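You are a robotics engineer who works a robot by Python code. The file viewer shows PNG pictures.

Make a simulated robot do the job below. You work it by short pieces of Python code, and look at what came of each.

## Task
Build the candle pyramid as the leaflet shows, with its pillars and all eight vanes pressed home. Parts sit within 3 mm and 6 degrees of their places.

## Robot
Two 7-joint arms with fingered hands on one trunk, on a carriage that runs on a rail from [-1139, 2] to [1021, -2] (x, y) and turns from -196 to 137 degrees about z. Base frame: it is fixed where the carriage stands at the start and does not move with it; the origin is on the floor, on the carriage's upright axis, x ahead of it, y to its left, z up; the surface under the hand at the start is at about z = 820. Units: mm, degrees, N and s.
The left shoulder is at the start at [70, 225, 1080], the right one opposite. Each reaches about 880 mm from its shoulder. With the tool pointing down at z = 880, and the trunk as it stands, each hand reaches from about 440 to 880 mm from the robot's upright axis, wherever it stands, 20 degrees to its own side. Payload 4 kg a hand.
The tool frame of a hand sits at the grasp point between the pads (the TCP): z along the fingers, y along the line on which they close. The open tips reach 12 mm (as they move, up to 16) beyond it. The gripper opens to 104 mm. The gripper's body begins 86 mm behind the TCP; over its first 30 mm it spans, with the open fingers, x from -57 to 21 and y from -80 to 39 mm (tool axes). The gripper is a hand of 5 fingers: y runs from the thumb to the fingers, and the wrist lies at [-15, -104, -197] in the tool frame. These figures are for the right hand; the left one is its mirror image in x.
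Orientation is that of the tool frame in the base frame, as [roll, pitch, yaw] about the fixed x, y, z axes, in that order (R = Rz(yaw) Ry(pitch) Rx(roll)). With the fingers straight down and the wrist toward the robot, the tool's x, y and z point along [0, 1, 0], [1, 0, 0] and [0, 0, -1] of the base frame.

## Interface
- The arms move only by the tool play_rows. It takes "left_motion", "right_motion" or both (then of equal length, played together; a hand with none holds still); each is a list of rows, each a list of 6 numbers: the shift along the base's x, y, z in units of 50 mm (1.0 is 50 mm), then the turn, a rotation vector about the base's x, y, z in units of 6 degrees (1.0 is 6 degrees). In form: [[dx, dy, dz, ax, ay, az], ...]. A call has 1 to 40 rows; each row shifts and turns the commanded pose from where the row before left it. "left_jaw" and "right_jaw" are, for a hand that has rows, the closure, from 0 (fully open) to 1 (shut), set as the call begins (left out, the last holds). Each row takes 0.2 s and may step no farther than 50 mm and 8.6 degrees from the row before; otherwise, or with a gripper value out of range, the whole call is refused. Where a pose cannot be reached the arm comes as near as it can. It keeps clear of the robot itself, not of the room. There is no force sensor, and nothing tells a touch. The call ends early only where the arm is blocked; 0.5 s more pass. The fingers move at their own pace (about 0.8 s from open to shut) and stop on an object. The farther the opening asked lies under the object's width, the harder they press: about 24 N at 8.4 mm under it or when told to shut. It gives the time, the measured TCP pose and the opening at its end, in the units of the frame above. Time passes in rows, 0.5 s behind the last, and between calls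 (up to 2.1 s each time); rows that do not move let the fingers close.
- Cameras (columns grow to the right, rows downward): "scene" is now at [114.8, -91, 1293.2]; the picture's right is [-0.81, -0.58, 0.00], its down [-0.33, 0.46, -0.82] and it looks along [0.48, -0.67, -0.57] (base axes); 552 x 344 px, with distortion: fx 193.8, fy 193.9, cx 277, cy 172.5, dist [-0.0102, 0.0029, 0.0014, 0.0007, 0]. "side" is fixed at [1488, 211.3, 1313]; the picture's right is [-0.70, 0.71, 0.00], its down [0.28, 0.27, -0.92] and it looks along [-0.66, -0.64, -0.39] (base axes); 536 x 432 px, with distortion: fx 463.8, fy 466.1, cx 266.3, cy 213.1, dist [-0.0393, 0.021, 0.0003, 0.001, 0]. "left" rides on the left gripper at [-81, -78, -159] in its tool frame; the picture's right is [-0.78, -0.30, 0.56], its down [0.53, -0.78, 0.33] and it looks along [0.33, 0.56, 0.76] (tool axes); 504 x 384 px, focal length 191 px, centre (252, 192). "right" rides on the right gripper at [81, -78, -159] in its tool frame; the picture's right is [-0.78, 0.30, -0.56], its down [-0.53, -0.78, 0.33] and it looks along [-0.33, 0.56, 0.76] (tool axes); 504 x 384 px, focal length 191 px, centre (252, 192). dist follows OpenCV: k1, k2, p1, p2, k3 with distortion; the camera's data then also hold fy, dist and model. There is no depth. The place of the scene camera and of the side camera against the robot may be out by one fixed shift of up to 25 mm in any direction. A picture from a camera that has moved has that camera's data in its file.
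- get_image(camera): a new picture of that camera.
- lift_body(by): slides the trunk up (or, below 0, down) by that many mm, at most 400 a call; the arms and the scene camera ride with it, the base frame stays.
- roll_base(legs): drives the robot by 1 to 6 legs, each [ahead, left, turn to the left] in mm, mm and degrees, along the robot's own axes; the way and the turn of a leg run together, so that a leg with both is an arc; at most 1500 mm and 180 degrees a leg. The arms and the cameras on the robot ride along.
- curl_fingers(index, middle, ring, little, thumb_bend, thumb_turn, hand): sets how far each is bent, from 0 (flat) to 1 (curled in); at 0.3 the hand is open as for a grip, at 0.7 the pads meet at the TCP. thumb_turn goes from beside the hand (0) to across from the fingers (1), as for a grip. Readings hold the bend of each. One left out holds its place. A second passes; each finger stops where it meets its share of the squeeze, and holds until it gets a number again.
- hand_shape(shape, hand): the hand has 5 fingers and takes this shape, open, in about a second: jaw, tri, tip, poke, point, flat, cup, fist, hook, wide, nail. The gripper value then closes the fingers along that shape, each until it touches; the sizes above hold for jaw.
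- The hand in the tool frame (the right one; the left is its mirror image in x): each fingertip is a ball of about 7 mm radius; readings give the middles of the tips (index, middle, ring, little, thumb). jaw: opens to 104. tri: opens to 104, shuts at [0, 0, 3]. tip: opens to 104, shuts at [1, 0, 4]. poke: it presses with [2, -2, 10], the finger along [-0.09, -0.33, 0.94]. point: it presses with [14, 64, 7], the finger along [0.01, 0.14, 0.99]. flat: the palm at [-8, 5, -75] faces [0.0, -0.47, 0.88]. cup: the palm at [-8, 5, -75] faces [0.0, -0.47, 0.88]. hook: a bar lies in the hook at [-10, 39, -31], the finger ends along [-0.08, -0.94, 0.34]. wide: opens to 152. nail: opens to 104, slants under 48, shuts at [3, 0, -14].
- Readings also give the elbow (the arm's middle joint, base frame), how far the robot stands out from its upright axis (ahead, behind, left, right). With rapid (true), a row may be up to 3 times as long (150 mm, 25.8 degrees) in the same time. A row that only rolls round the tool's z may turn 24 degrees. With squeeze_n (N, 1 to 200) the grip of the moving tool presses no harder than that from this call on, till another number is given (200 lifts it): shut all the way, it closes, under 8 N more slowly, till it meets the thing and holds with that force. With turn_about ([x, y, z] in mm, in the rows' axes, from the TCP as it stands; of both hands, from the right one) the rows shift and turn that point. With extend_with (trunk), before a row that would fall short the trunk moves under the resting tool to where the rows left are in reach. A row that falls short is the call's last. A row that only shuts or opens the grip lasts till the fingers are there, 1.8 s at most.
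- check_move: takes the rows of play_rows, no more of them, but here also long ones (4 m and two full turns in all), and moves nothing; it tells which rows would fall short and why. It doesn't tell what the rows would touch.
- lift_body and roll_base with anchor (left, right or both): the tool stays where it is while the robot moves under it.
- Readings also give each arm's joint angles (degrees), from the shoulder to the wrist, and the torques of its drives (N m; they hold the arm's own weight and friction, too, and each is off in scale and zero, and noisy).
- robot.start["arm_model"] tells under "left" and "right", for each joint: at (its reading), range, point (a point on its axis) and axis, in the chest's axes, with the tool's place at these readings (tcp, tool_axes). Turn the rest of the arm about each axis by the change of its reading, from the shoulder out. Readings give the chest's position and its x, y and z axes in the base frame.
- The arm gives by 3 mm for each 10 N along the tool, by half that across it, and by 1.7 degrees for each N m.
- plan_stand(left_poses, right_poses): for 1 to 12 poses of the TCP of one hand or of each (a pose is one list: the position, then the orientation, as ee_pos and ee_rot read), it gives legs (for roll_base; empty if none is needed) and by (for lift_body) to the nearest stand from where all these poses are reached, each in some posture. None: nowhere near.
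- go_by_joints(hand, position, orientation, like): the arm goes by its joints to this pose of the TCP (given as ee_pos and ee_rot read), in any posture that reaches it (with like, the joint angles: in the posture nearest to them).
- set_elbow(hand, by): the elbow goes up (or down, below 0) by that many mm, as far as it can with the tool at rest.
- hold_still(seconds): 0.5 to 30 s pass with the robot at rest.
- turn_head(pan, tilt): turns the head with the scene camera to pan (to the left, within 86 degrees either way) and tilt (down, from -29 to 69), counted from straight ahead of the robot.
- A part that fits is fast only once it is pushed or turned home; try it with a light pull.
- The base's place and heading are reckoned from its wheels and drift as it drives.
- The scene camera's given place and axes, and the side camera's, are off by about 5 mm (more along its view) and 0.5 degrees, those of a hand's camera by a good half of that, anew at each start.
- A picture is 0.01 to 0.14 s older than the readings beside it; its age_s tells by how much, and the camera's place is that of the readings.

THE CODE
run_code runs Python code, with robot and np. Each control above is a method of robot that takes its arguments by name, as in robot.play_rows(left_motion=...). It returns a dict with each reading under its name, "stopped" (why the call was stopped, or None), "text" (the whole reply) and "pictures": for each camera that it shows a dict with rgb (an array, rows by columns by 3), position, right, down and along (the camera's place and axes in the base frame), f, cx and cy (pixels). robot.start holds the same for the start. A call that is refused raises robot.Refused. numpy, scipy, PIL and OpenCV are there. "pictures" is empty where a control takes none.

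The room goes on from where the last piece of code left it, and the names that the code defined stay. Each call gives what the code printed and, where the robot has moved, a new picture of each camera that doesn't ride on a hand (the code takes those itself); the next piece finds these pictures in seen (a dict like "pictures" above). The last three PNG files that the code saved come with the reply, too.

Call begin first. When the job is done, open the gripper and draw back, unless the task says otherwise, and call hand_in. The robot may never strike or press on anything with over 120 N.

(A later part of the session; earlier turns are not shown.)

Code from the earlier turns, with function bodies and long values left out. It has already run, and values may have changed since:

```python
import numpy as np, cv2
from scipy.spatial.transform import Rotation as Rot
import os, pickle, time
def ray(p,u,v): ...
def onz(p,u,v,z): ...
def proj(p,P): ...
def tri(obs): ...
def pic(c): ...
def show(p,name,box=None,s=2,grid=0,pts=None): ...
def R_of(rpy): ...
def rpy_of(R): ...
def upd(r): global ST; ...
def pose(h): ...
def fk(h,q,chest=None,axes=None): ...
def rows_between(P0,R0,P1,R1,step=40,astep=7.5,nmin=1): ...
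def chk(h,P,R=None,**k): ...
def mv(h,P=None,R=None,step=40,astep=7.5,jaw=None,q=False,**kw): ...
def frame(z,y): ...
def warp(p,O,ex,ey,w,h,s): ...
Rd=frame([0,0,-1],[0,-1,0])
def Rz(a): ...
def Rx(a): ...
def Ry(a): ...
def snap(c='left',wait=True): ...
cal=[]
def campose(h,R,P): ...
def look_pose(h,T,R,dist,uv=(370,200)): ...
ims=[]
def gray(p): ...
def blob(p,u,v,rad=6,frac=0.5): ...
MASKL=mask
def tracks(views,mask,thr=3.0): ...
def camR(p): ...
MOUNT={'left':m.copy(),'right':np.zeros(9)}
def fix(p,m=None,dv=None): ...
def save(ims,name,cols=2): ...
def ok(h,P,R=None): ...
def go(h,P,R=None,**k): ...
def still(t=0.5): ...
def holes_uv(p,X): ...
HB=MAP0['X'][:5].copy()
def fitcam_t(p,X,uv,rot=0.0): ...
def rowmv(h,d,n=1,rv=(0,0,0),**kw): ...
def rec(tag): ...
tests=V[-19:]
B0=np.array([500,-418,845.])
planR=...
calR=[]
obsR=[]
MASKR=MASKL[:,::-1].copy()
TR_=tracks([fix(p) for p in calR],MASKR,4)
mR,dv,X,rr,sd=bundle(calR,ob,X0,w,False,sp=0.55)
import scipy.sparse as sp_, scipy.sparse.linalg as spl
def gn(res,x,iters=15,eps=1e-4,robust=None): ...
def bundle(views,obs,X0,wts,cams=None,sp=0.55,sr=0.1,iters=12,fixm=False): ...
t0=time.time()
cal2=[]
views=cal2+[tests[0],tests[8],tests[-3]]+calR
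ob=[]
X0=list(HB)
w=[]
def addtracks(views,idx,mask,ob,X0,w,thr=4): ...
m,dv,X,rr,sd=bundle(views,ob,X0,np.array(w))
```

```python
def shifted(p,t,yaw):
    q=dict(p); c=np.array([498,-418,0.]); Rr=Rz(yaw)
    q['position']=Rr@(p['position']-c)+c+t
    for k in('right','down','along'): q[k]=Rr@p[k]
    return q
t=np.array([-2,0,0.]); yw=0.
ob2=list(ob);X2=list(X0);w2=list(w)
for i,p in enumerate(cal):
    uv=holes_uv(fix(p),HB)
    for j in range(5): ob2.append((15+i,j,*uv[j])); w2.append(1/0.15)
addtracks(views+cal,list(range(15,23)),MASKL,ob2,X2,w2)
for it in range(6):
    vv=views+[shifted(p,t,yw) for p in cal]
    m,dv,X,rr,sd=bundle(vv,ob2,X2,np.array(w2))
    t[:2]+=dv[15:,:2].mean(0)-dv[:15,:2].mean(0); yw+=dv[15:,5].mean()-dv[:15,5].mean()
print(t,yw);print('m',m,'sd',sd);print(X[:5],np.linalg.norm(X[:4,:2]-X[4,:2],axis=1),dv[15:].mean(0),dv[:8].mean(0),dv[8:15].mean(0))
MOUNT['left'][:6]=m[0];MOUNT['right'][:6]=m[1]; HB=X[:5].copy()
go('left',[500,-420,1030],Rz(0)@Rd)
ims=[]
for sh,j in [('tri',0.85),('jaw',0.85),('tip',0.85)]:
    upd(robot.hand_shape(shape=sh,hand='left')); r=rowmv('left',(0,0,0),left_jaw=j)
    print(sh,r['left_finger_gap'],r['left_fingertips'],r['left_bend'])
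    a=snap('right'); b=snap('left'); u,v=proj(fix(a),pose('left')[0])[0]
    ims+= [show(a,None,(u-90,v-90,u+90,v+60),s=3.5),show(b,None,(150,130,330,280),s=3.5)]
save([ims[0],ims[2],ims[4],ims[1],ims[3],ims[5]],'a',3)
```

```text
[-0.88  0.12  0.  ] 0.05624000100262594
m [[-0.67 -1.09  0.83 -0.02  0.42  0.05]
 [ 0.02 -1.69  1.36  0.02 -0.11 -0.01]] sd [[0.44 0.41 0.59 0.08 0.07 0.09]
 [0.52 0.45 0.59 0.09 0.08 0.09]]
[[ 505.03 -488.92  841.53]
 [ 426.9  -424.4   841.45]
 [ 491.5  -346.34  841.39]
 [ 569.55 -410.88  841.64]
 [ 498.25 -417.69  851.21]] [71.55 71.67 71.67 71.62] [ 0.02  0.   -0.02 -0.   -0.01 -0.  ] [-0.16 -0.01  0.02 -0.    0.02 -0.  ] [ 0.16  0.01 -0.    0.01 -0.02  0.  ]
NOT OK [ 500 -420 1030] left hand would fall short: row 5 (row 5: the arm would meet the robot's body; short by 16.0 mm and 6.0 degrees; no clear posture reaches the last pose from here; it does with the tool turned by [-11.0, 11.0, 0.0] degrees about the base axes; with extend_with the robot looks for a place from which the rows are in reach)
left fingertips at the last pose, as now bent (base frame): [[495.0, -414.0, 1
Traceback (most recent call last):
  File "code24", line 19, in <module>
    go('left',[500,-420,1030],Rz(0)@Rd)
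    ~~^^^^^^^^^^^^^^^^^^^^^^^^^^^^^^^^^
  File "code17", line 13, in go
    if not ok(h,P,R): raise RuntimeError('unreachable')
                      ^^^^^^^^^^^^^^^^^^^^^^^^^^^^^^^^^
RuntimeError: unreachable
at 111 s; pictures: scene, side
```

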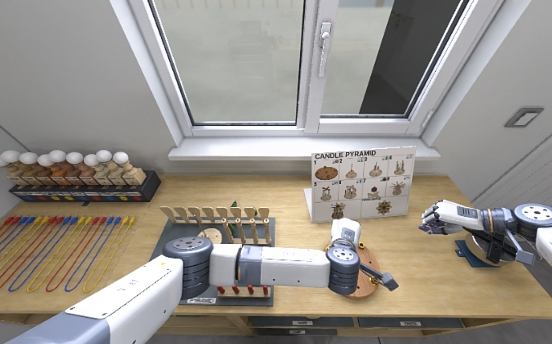

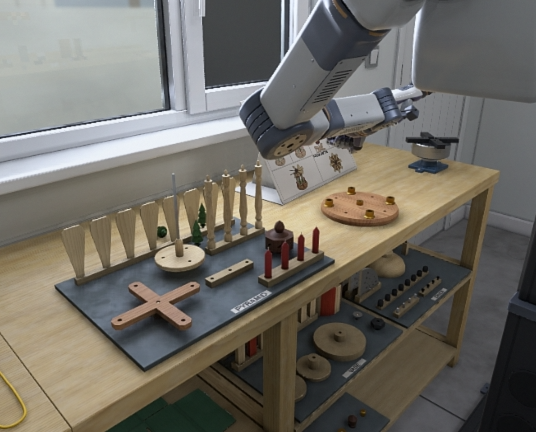

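```python
def reach(h,P,R): return chk(h,P,R).startswith('every row is in reach')
for name,P in dict(ctr=[498,-418,1030],ctrhi=[498,-418,1100],p1=[427,-424,1010],p2=[491,-346,1010],p2hi=[491,-346,1060],c=[440,-360,900],tree=[480,-400,920]).items():
    print(name,[y for y in range(-105,16,15) if reach('left',P,Rz(y)@Rd)])
```

```text
ctr [-105, -90, -75, -60, -45, -30, -15]
ctrhi [-105, -90, -75, -60, -45, -30, -15]
p1 [-75]
p2 [-105, -90, -75, -60, -45, -30]
p2hi [-105, -90, -75, -60, -45, -30]
c []
tree [-105, -90, -75, -60, -45]
at 111 s; pictures: scene, side
```

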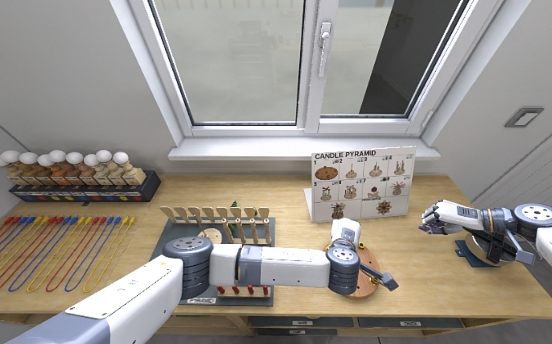

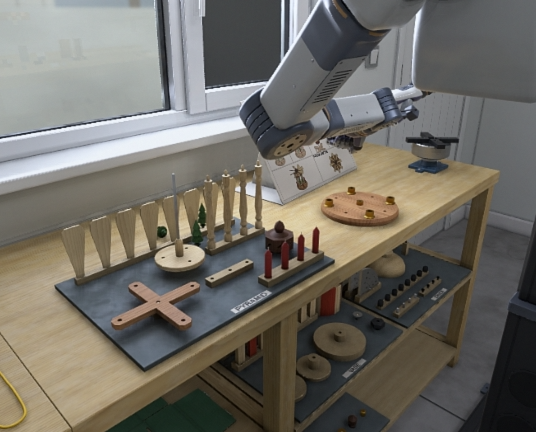

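```python
go('left',[600,-454,1060],Rz(-45)@Rd,q=True); go('right',[380,-470,1080],q=True)
r=upd(robot.roll_base(legs=[[0,-160,0]])); print(r['robot x, y, heading'],r['chest position'],r['left_ee_pos'],r['right_ee_pos'])
for name,P in dict(ctr=[498,-418,1030],ctrhi=[498,-418,1100],p1=[427,-424,1010],p2=[491,-346,1010],p2hi=[491,-346,1060],c=[440,-360,900],tree=[480,-400,920],cross=[1136,-393,860],tt=[1015,-495,1020],vane=[1190,-590,930]).items():
    print(name,[y for y in range(-105,46,15) if reach('left',P,Rz(y)@Rd)])
```

```text
[593.8, -2.4, -89.7] [595.3, -1.0, 1382.3] [446.2, -454.2, 1057.8] [225.0, -467.0, 1078.7]
ctr [-105, -90, -75, -60, -45, -30, -15, 0, 15, 30, 45]
ctrhi [-105, -90, -75, -60, -45, -30, -15, 0, 15, 30, 45]
p1 [-105, -90, -75, -60, -45, -30, -15, 0, 15, 30]
p2 [-105, -90, -75, -60, -45, -30, -15, 0, 15, 30, 45]
p2hi [-105, -90, -75, -60, -45, -30, -15, 0, 15, 30, 45]
c [-105, -90, -75, -60, -45, -30, -15, 0, 15]
tree [-105, -90, -75, -60, -45, -30, -15, 0, 15, 30, 45]
cross [-105, -90, -75, -60, -45, -30, -15, 0, 15, 30, 45]
tt [-105, -90, -75, -60, -45, -30, -15, 0, 15, 30, 45]
vane [-15, 0, 15, 30, 45]
at 116 s; pictures: scene, side
```

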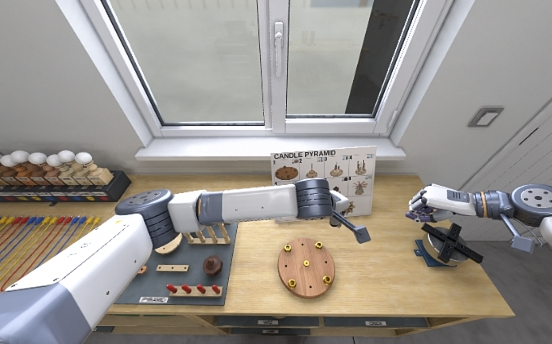

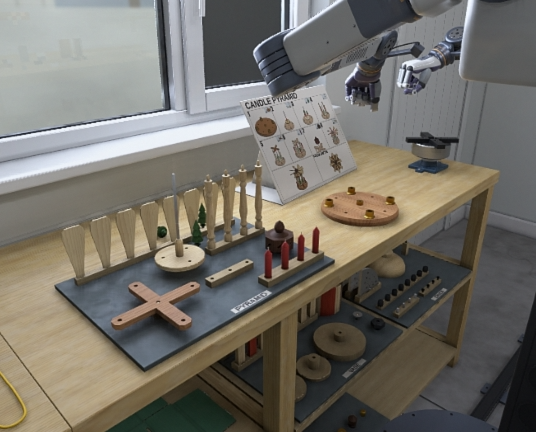

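```python
def vcam(p,T,w=100,h=100,s=5,up=(0,0,1)):
    # virtual upright camera at p's place aimed at T; w,h in mm at T; s px per mm
    T=np.array(T,float); a=T-p['position']; d=np.linalg.norm(a); a/=d
    r=np.cross(a,up); r/=np.linalg.norm(r); dn=np.cross(a,r)
    im=warp(p,T-r*w/2-dn*h/2,r,dn,w,h,s)
    return dict(rgb=im,position=p['position'],right=r,down=dn,along=a,f=d*s,cx=w*s/2,cy=h*s/2,s=s)
def draw(v,polys=(),pts=(),col=(0,255,255),ticks=0):
    im=v['rgb'].copy()
    for P in polys:
        uv=proj(v,P); cv2.polylines(im,[np.round(uv*16).astype(np.int32)],False,col,1,cv2.LINE_AA,4)
    if len(pts):
        for u,w_ in proj(v,pts):
            if abs(u)<5000 and abs(w_)<5000: cv2.drawMarker(im,(int(round(u)),int(round(w_))),(255,0,255),cv2.MARKER_CROSS,9,1)
    if ticks:
        for x in range(0,im.shape[1],ticks): cv2.line(im,(x,0),(x,6),(255,255,0),1); cv2.putText(im,str(x),(x-10,17),0,0.35,(255,255,0),1)
        for y in range(0,im.shape[0],ticks): cv2.line(im,(0,y),(6,y),(255,255,0),1); cv2.putText(im,str(y),(8,y+4),0,0.35,(255,255,0),1)
    return im
def circ(c,r,n=(0,0,1),k=48):
    n=np.array(n,float);n/=np.linalg.norm(n); a=np.cross(n,[1,0,0] if abs(n[0])<.9 else [0,1,0]);a/=np.linalg.norm(a);b=np.cross(n,a)
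    t=np.linspace(0,2*np.pi,k+1)[:,None]; return np.array(c)+r*(a*np.cos(t)+b*np.sin(t))
Ro=frame([0.95,-0.1,-0.3],[0,0,1])
Po=look_pose('right',[450,-400,1000],Ro,210,(110,200)); print(Po,campose('right',Ro,Po),Po+Ro@[-15,-104,-197])
go('left',[520,-400,1060],Rz(0)@Rd,q=True)
print(ok('right',Po-[30,0,0],Ro))
```

```text
[ 406.48 -514.05 1038.19] [ 240.86 -415.17 1011.42] [ 187.01 -506.03  998.  ]
True
at 118 s; pictures: scene, side
```

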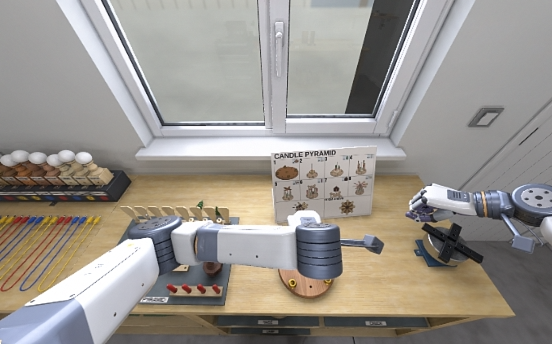

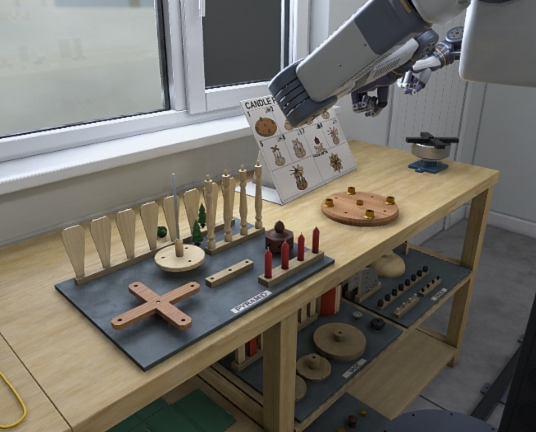

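```python
r=go('right',Po+[-30,0,30],Ro); print(r['right_elbow'])
go('left',[450,-400,1020],Rd)
ims=[];ims2=[]
for sh,j in [('tri',0.9),('nail',0.85),('tip',0.9)]:
    upd(robot.hand_shape(shape=sh,hand='left')); r=rowmv('left',(0,0,0),left_jaw=j)
    print(sh,r['left_finger_gap'],r['left_fingertips'],r['left_bend'])
    a=snap('right'); b=snap('left')
    ims.append(draw(vcam(fix(a),pose('left')[0]+[0,0,30],130,130,5),pts=[pose('left')[0]])); ims2.append(show(fix(b),None,(150,130,330,280),s=3.5,pts=[pose('left')[0]]))
save(ims+ims2,'a',3)
```

```text
right at [ 375.4 -513.2 1067.5] err [-1.08  0.85 -0.69] ang 0.2 gap 0.2 q [21.0, 28.3, -8.2, 57.3, 138.7, -96.0, -99.8]
[209.7, -197.8, 1108.7]
left at [ 451.2 -398.7 1021.4] err [1.2 1.3 1.4] ang 0.1 gap 0.0 q [52.1, -3.5, -88.6, 101.0, 15.6, -104.0, 92.4]
tri 10.8 [[-8.2, 11.9, 4.0], [9.1, 11.7, 4.5], [24.9, -7.7, -55.9], [37.4, -8.4, -62.1], [0.8, -13.3, 2.2]] [0.66, 0.66, 0.95, 0.96, 0.66, 1.0]
nail 15.5 [[-2.9, 16.0, -14.1], [9.0, -4.5, -47.1], [25.3, -7.0, -55.7], [36.1, -7.6, -62.4], [-0.8, -15.2, -14.6]] [0.73, 0.93, 0.95, 0.96, 0.5, 1.0]
tip 9.4 [[-1.5, 7.8, 3.6], [8.9, -3.8, -47.4], [24.9, -7.7, -55.6], [36.1, -7.6, -62.4], [0.1, -10.4, 2.7]] [0.7, 0.93, 0.96, 0.97, 0.66, 1.0]
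at 131 s; pictures: scene, side, a.png
```

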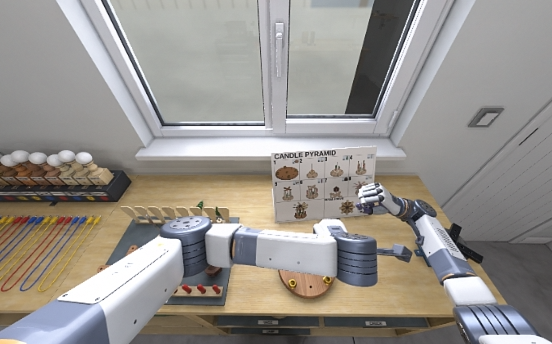

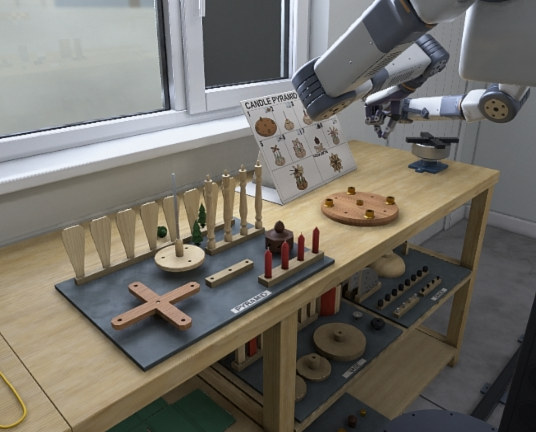

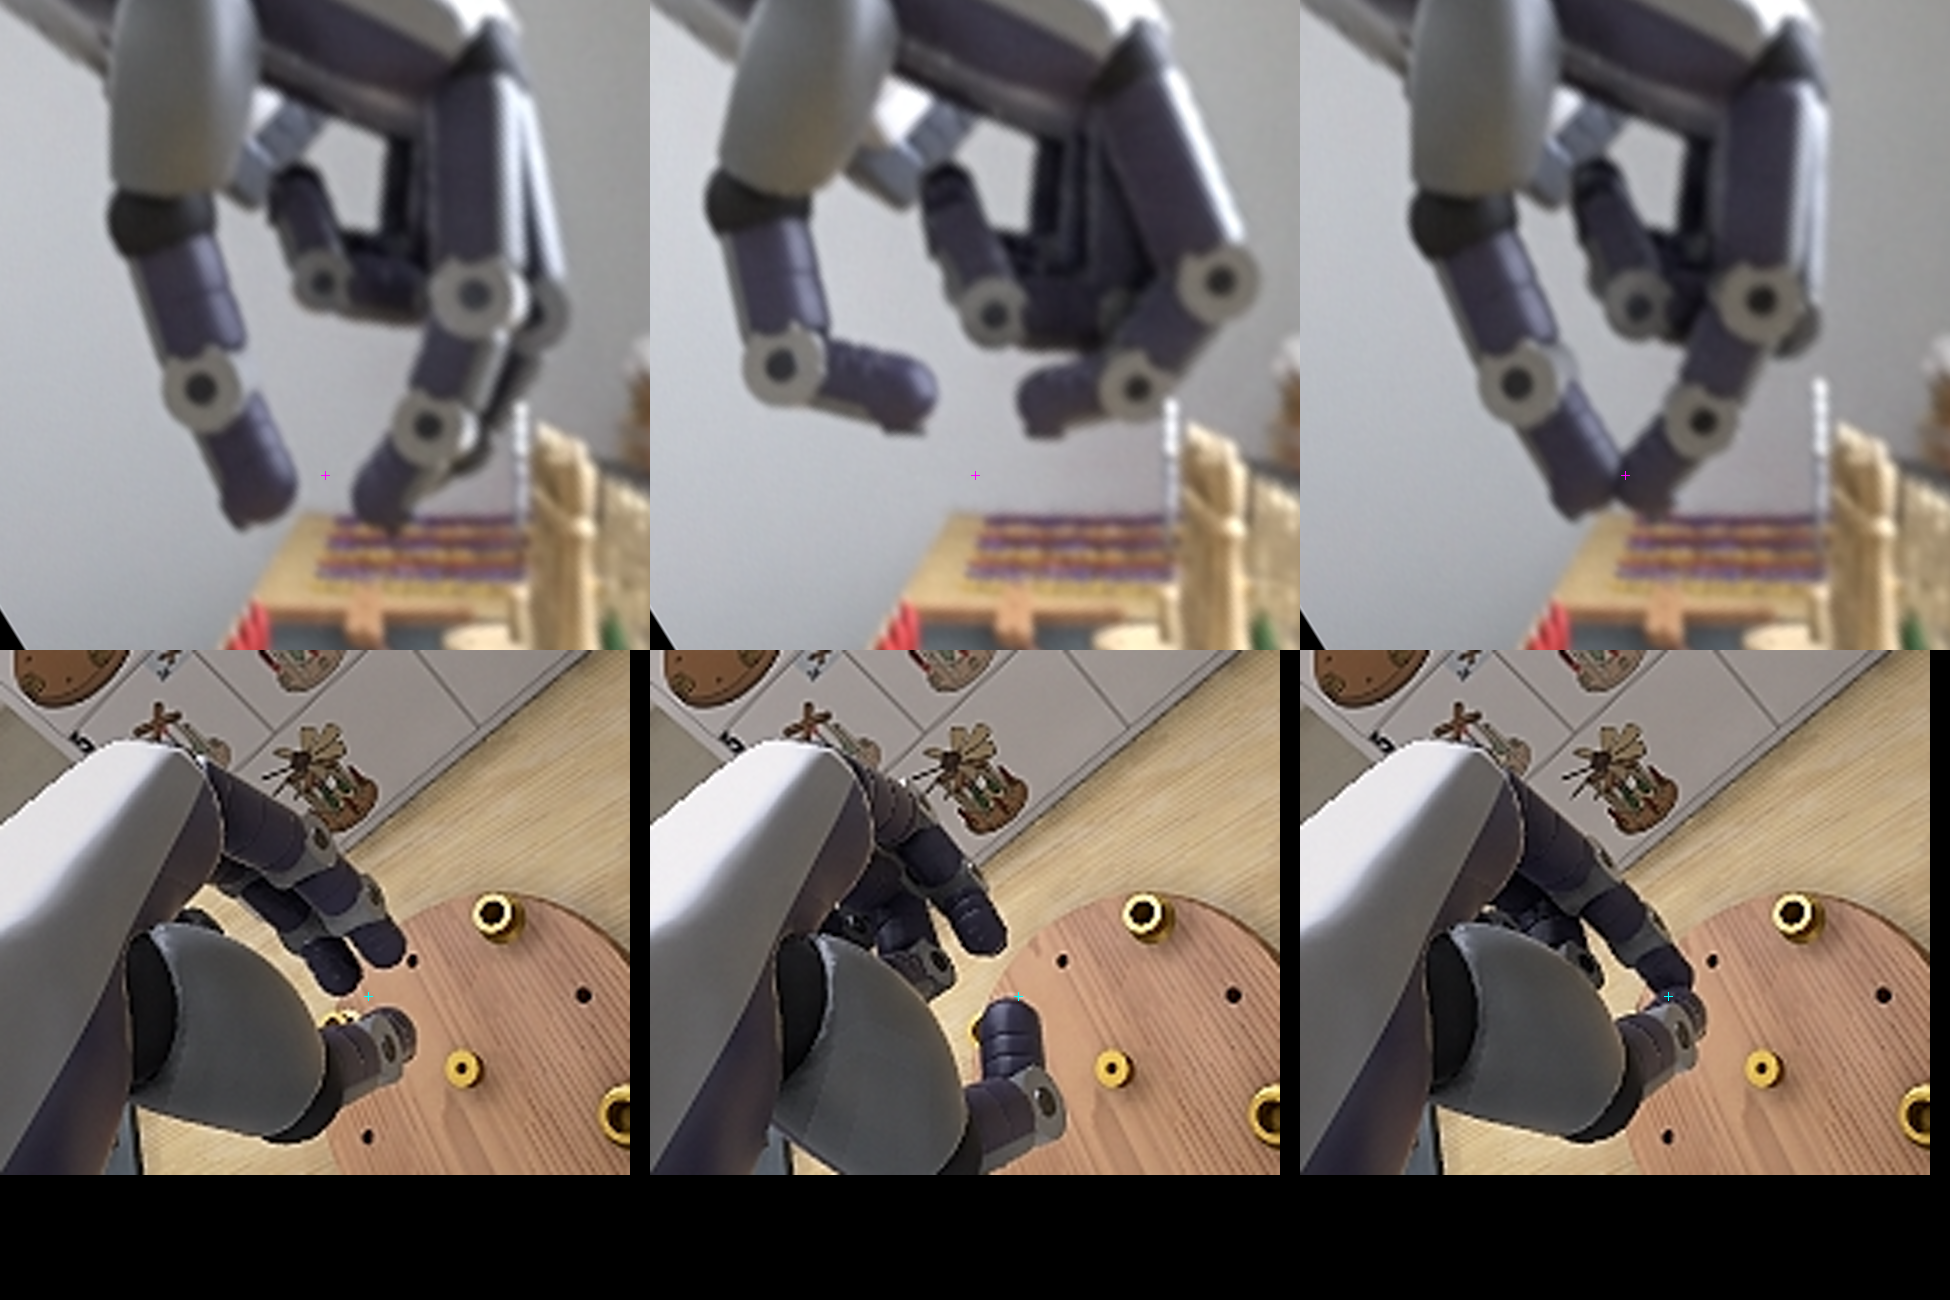

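```python
go('right',Po+[-110,0,30],Ro,q=True)
upd(robot.hand_shape(shape='fist',hand='left'))
go('left',[600,-450,1090],Rz(-20)@Rd,q=True)
sv=[]
for P,R in [([870,-470,1075],Rz(0)@Rx(-10)@Rd),([940,-430,1000],Rz(-20)@Rx(-15)@Rd),([1080,-430,960],Rz(10)@Rx(-25)@Rd),([1130,-500,980],Rz(-45)@Rx(-10)@Rd),([1110,-520,1075],Rz(-20)@Rx(10)@Rd),([1020,-620,1075],Rz(-30)@Rx(10)@Rd),([950,-700,1000],Rz(10)@Rx(5)@Rd)]:
    r=go('left',P,R); print(r['left_elbow']); still(); sv.append(snap())
save([show(p,None,s=1.3) for p in sv],'a',3)
```

```text
left at [ 871.2 -472.6 1075.9] err [ 1.2 -2.6  0.9] ang 0.2 gap 0.0 q [49.9, 74.5, -74.7, 132.5, 20.3, -60.4, 74.9]
[1145.6, -154.4, 1317.6]
left at [ 942.4 -430.2  998.1] err [ 2.4 -0.2 -1.9] ang 0.2 gap 0.0 q [34.7, 88.1, -79.1, 119.9, -15.3, -16.3, 90.4]
[1160.3, -86.3, 1361.9]
left at [1078.7 -429.5  957.6] err [-1.3  0.5 -2.4] ang 0.2 gap 0.0 q [23.9, 87.2, -81.4, 108.5, -47.0, -41.4, 137.9]
[1156.8, -84.9, 1350.7]
left at [1128.7 -499.1  982.2] err [-1.3  0.9  2.2] ang 0.5 gap 0.0 q [13.1, 63.2, -15.0, 62.7, -65.4, 62.6, 99.5]
[1122.1, -122.2, 1231.8]
left at [1111.2 -521.1 1076.5] err [ 1.2 -1.1  1.5] ang 0.2 gap 0.0 q [30.7, 71.9, -29.5, 83.3, -96.8, 65.1, 160.2]
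[1144.6, -144.5, 1289.4]
left at [1017.9 -619.2 1073.6] err [-2.1  0.8 -1.4] ang 0.4 gap 0.0 q [50.2, 50.6, -37.4, 69.7, -108.4, 74.5, 154.6]
[1077.1, -255.1, 1248.2]
NOT OK [ 950 -700 1000] left hand would fall short: row 5, 6 (row 5: joint 5, 7 at its end (1 is at the shoulder); short by 4.0 mm and 1.0 degrees; another posture of the arm reaches the last pose; with extend_with the robot looks for a place from which the rows are in reach)
left fingertips at the last pose, as now bent (base frame): [[945.0, -700.0, 1057.0], [960.0, -696.0, 1058.0], [975.0, -691.0, 1064.0], [987.0, -68
Traceback (most recent call last):
  File "code29", line 7, in <module>
    r=go('left',P,R); print(r['left_elbow']); still(); sv.append(snap())
  File "code17", line 13, in go
    if not ok(h,P,R): raise RuntimeError('unreachable')
                      ^^^^^^^^^^^^^^^^^^^^^^^^^^^^^^^^^
RuntimeError: unreachable
at 150 s; pictures: scene, side
```

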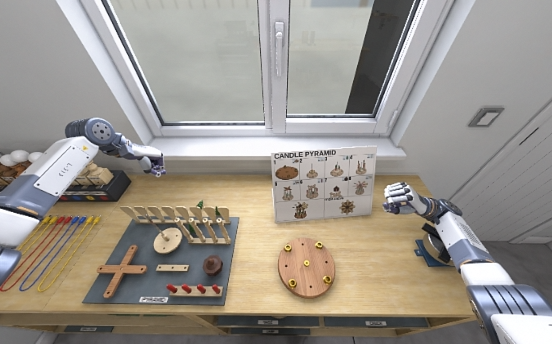

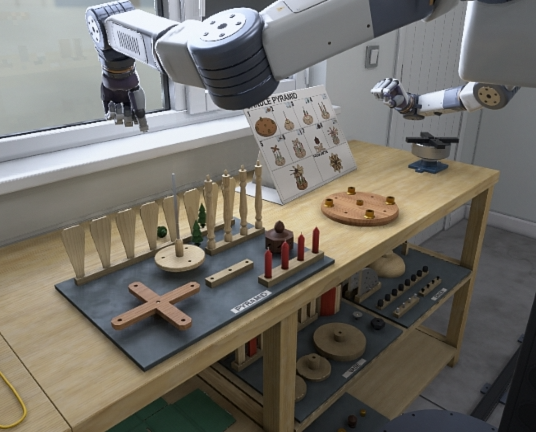

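```python
go('left',[1020,-540,1220],Rz(-20)@Rx(10)@Rd)
Rt=Rz(0)@Rd
r=upd(robot.go_by_joints(hand='left',position=[1000,-540,1220],orientation=list(map(float,rpy_of(Rt))),like=[70,65,-80,115,60,-65,60]))
print(r['left_ee_pos'],r['left_joint angles'],r['left_elbow'])
for P,R in [([950,-700,1060],Rz(10)@Rx(5)@Rd),([950,-720,980],Rz(-20)@Rx(10)@Rd)]:
    r=go('left',P,R); print(r['left_elbow']); still(); sv.append(snap())
save([show(p,None,s=1.3) for p in sv],'a',3)
```

```text
left at [1022.2 -539.8 1221.3] err [2.2 0.2 1.3] ang 0.5 gap 0.0 q [43.2, 53.1, -8.9, 94.0, -115.4, 101.2, 172.7]
[1001.4, -540.3, 1220.0] [74.3, 79.3, -66.8, 109.3, 71.1, -65.9, 32.0] [1152.3, -150.2, 1372.5]
left at [ 949.4 -699.4 1059.5] err [-0.6  0.6 -0.5] ang 0.4 gap 0.0 q [70.5, 45.1, -76.6, 68.0, 58.8, -58.0, 37.6]
[1049.2, -307.9, 1299.3]
left at [ 948.3 -721.   980.6] err [-1.7 -1.   0.6] ang 0.1 gap 0.0 q [66.9, 30.7, -71.4, 34.5, 83.9, -51.8, -22.6]
[980.3, -350.1, 1267.0]
at 162 s; pictures: scene, side, a.png
```

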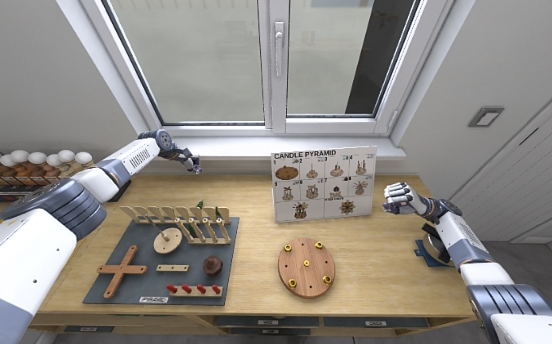

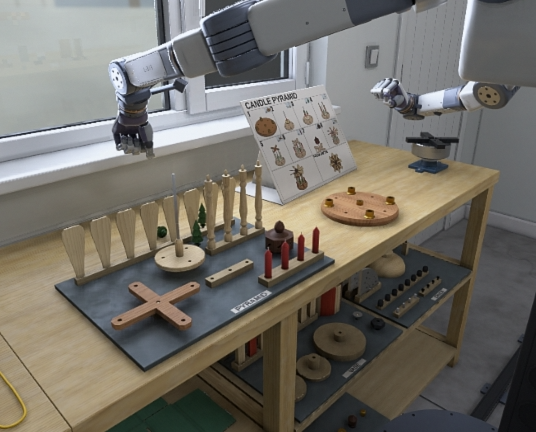

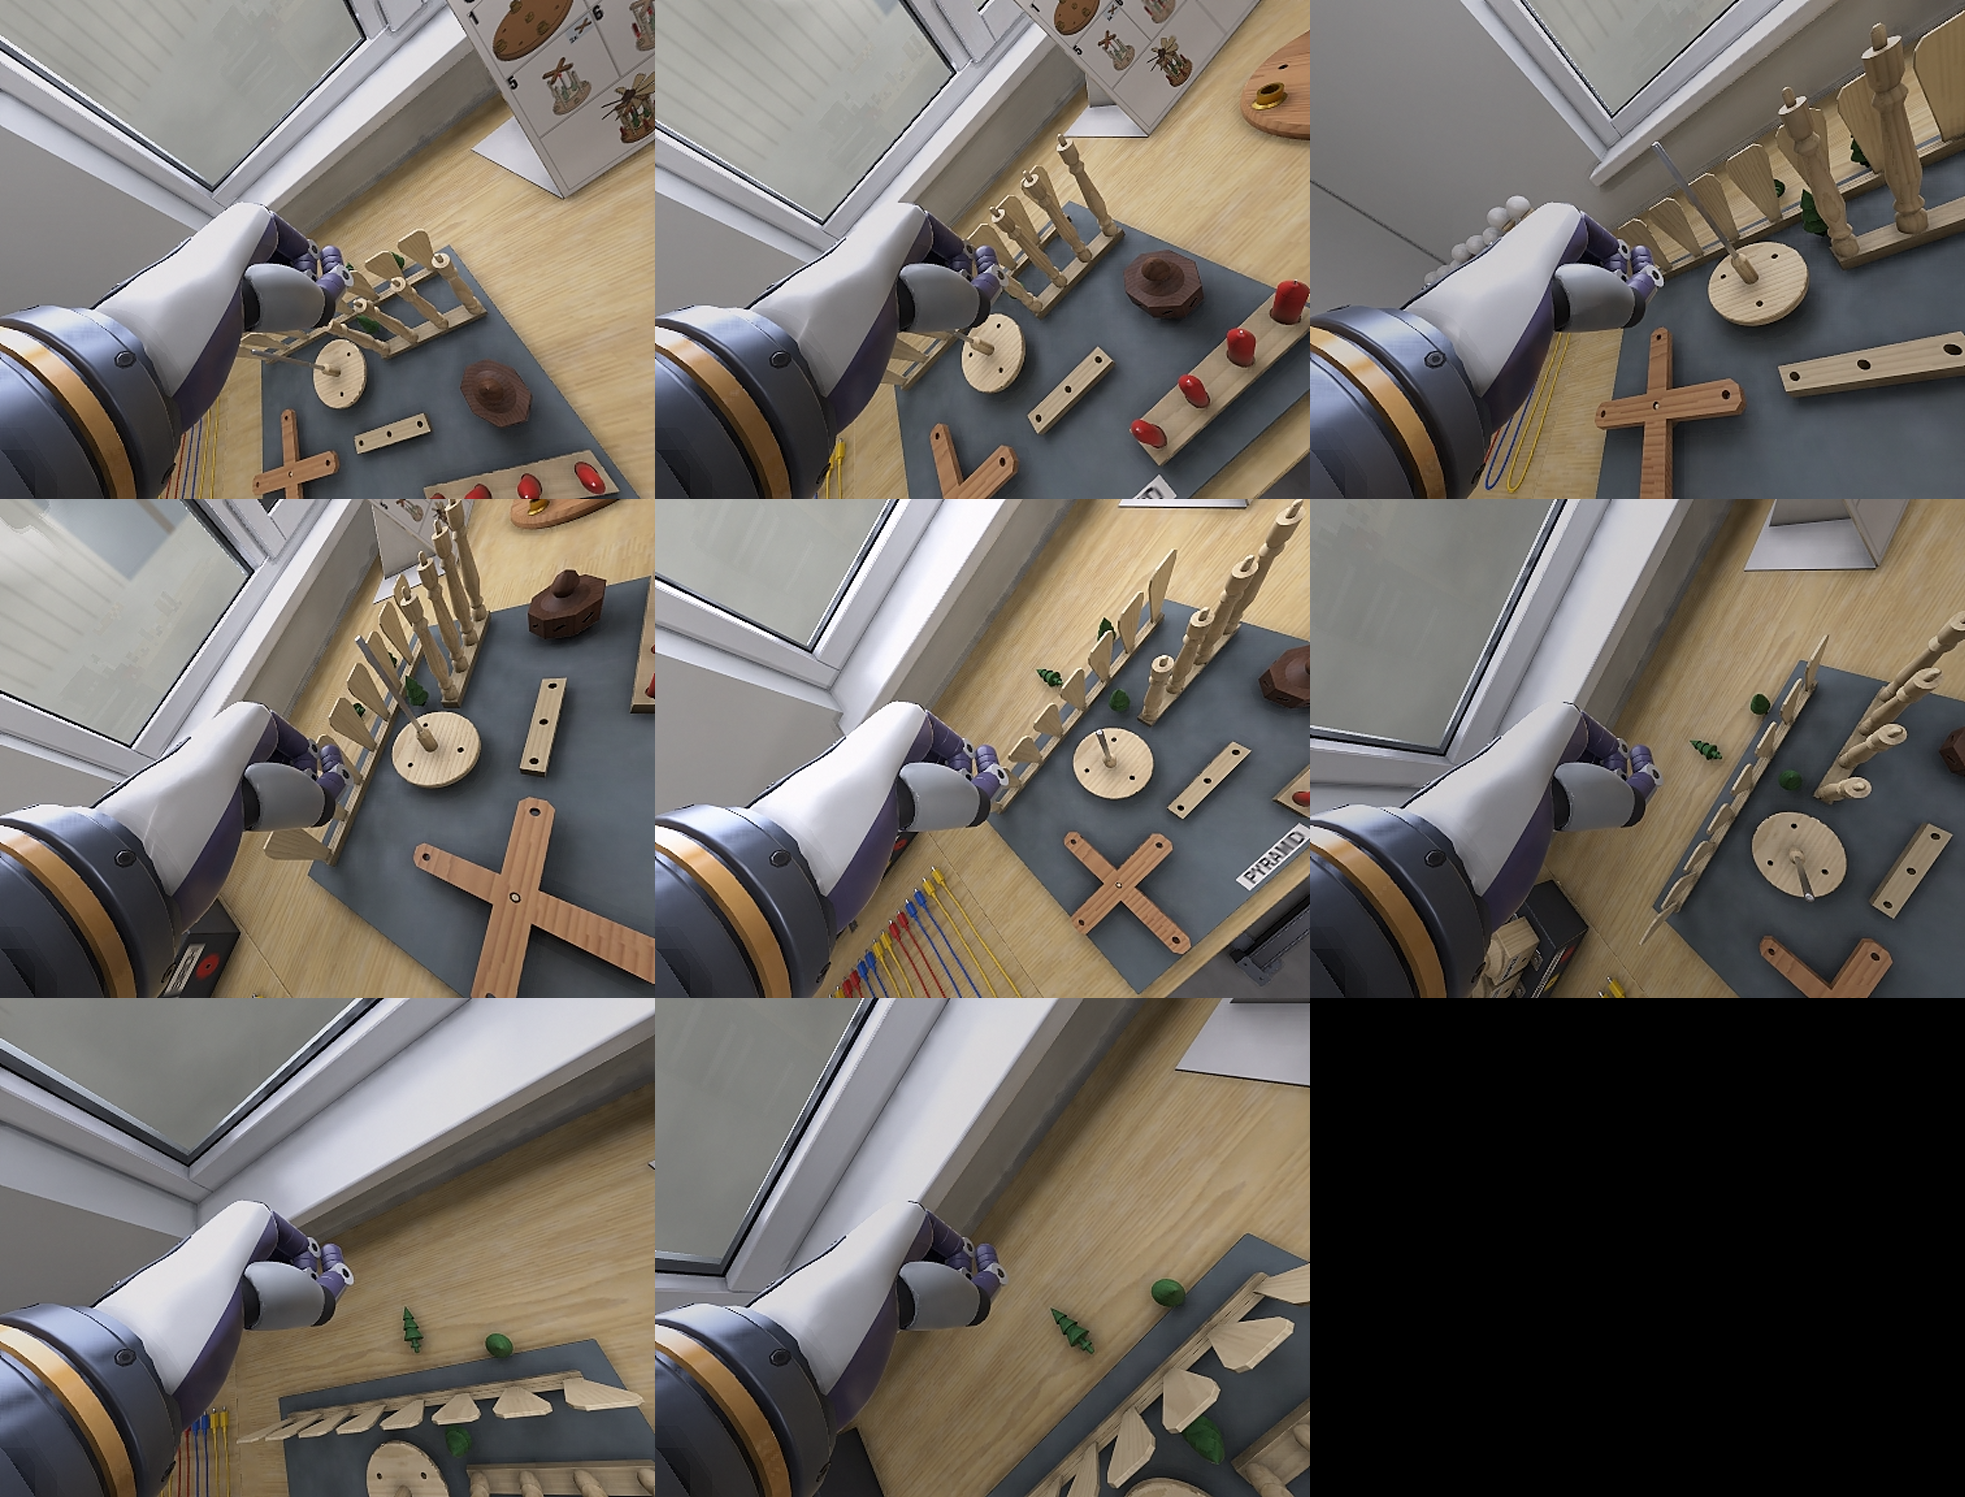

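```python
go('left',[950,-680,1100],Rz(-10)@Rd,q=True)
def refine(views,pts,vis=None,rad=4,maxd=2.5,sift_=True):
    F=[fix(p) for p in views]; ob=[];w=[];X0=[np.array(x,float) for x in pts]
    for i,q in enumerate(F):
        mk=MASKL if q['cam']=='left' else MASKR
        for j,x in enumerate(X0):
            if (x-q['position'])@q['along']<20: continue
            u,v=proj(q,x)[0]
            if not(5<u<498 and 5<v<378) or mk[int(v),int(u)]==0: continue
            if vis is not None and (i,j) in vis: continue
            rr_=int(max(rad,round(4.5*191/((x-q['position'])@q['along']))+1))
            b=blob(q,u,v,rr_)
            if b and np.hypot(b[0]-u,b[1]-v)<maxd: ob.append((i,j,b[0],b[1])); w.append(1/0.2)
    n=len(ob)
    if sift_:
        for c,mk in(('left',MASKL),('right',MASKR)):
            idx=[i for i,p in enumerate(views) if p['cam']==c]
            if len(idx)>2: addtracks(views,idx,mk,ob,X0,w,3)
    m,dv,X,rr,sd=bundle(views,ob,X0,np.array(w),fixm=True)
    o=np.array(ob[:n]); 
    for j in range(len(pts)):
        k=o[:,1]==j; print(j,X[j],'n',k.sum(),'res',np.linalg.norm(rr[:n][k],axis=1))
    print('dv max',np.abs(dv).max(0),'tracks',len(X0)-len(pts))
    return [fix(p,dv=d) for p,d in zip(views,dv)],X[:len(pts)]
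F=[fix(p) for p in sv]
def c13(k,x,y): return (F[k],(x-655*(k%3))/1.3,(y-499*(k//3))/1.3)
pts=[tri([c13(2,1759,304),c13(4,1131,777),c13(5,1824,871)])[0],tri([c13(2,1774,259),c13(4,1114,740),c13(5,1794,826)])[0],tri([c13(2,1720,278),c13(4,1087,771),c13(5,1769,863)])[0],
 tri([c13(2,1794,376),c13(4,1178,808),c13(5,1887,899)])[0],tri([c13(2,1863,365),c13(4,1207,780),c13(5,1910,870)])[0],tri([c13(2,1952,350),c13(4,1238,751),c13(5,1936,836)])[0],
 tri([c13(2,1729,394),c13(4,1159,845),c13(3,534,811)])[0],tri([c13(2,1659,337),c13(4,1072,841),c13(3,425,856)])[0],tri([c13(2,1604,412),c13(4,1080,922)])[0]]
SV,XT=refine(sv,pts,maxd=3)
```

```text
0 [1018.47 -464.29  858.89] n 6 res [0.13 0.17 0.06 0.11 0.1  0.12]
1 [ 989.47 -513.55  858.9 ] n 7 res [0.12 0.18 0.14 0.01 0.08 0.13 0.04]
2 [1046.6  -513.97  858.9 ] n 7 res [0.99 0.06 0.05 0.11 0.18 0.15 0.05]
3 [1013.89 -402.39  844.08] n 6 res [0.07 0.06 0.07 0.06 0.17 0.04]
4 [ 968.98 -402.02  844.12] n 6 res [0.13 0.03 0.05 0.07 0.08 0.08]
5 [ 923.99 -401.72  844.03] n 6 res [0.05 0.04 0.04 0.07 0.2  0.1 ]
6 [1066.83 -392.81  856.05] n 6 res [0.11 0.14 0.06 0.15 0.23 0.04]
7 [1138.33 -465.19  856.  ] n 6 res [0.12 0.13 0.16 0.11 0.04 0.07]
8 [1210.89 -393.79  855.97] n 3 res [0.03 0.08 0.12]
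dv max [0.48 0.84 0.34 0.11 0.08 0.07] tracks 26
at 164 s; pictures: scene, side
```

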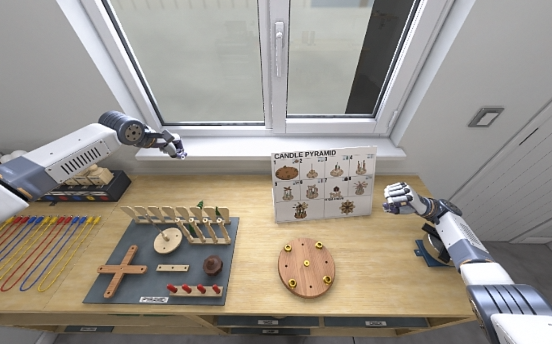

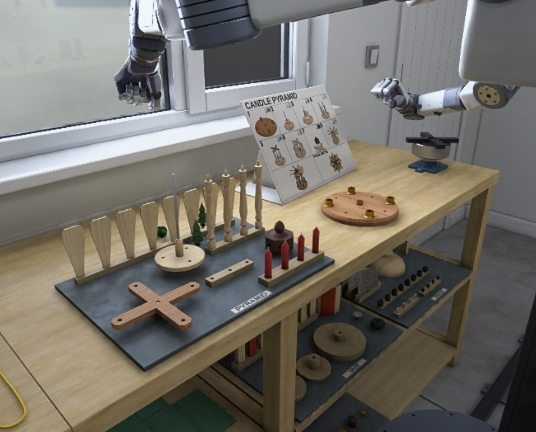

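```python
TC=XT[:3].mean(0); print(TC)
def lathe(p,c,prof,ax=(0,0,1)):
    ax=np.array(ax,float);ax/=np.linalg.norm(ax); c=np.array(c,float); out=[[],[]]
    for z,r in prof:
        P=c+ax*z; s=np.cross(ax,P-p['position']); s/=np.linalg.norm(s); out[0].append(P+s*r); out[1].append(P-s*r)
    return [np.array(o) for o in out]
ims=[]
for k in (2,3,4):
    v=vcam(SV[k],TC+[0,0,75],130,230,4.5)
    ims.append(draw(v,[circ(TC,46),circ(TC+[0,0,28],7),circ(TC+[0,0,178],3)],pts=[TC+[0,0,z] for z in range(40,200,20)]))
save(ims,'a',3)
ims=[]
for k in (1,2,3):
    v=vcam(SV[k],[885,-497,920],130,230,4.5)
    ims.append(draw(v,[],pts=[[885,-497,z] for z in range(840,1030,20)],ticks=50))
save(ims,'b',3)
ims=[]
for k in (4,6,7):
    v=vcam(SV[k],[860,-690,835],130,130,5,up=(0,-1,0)); ims.append(draw(v,[],ticks=50))
for k in (2,3,5):
    v=vcam(SV[k],[930,-550,855],130,130,5); ims.append(draw(v,[],ticks=50))
save(ims,'c',3)
```

```text
[1018.18 -497.27  858.89]
at 164 s; pictures: a.png, b.png, c.png
```

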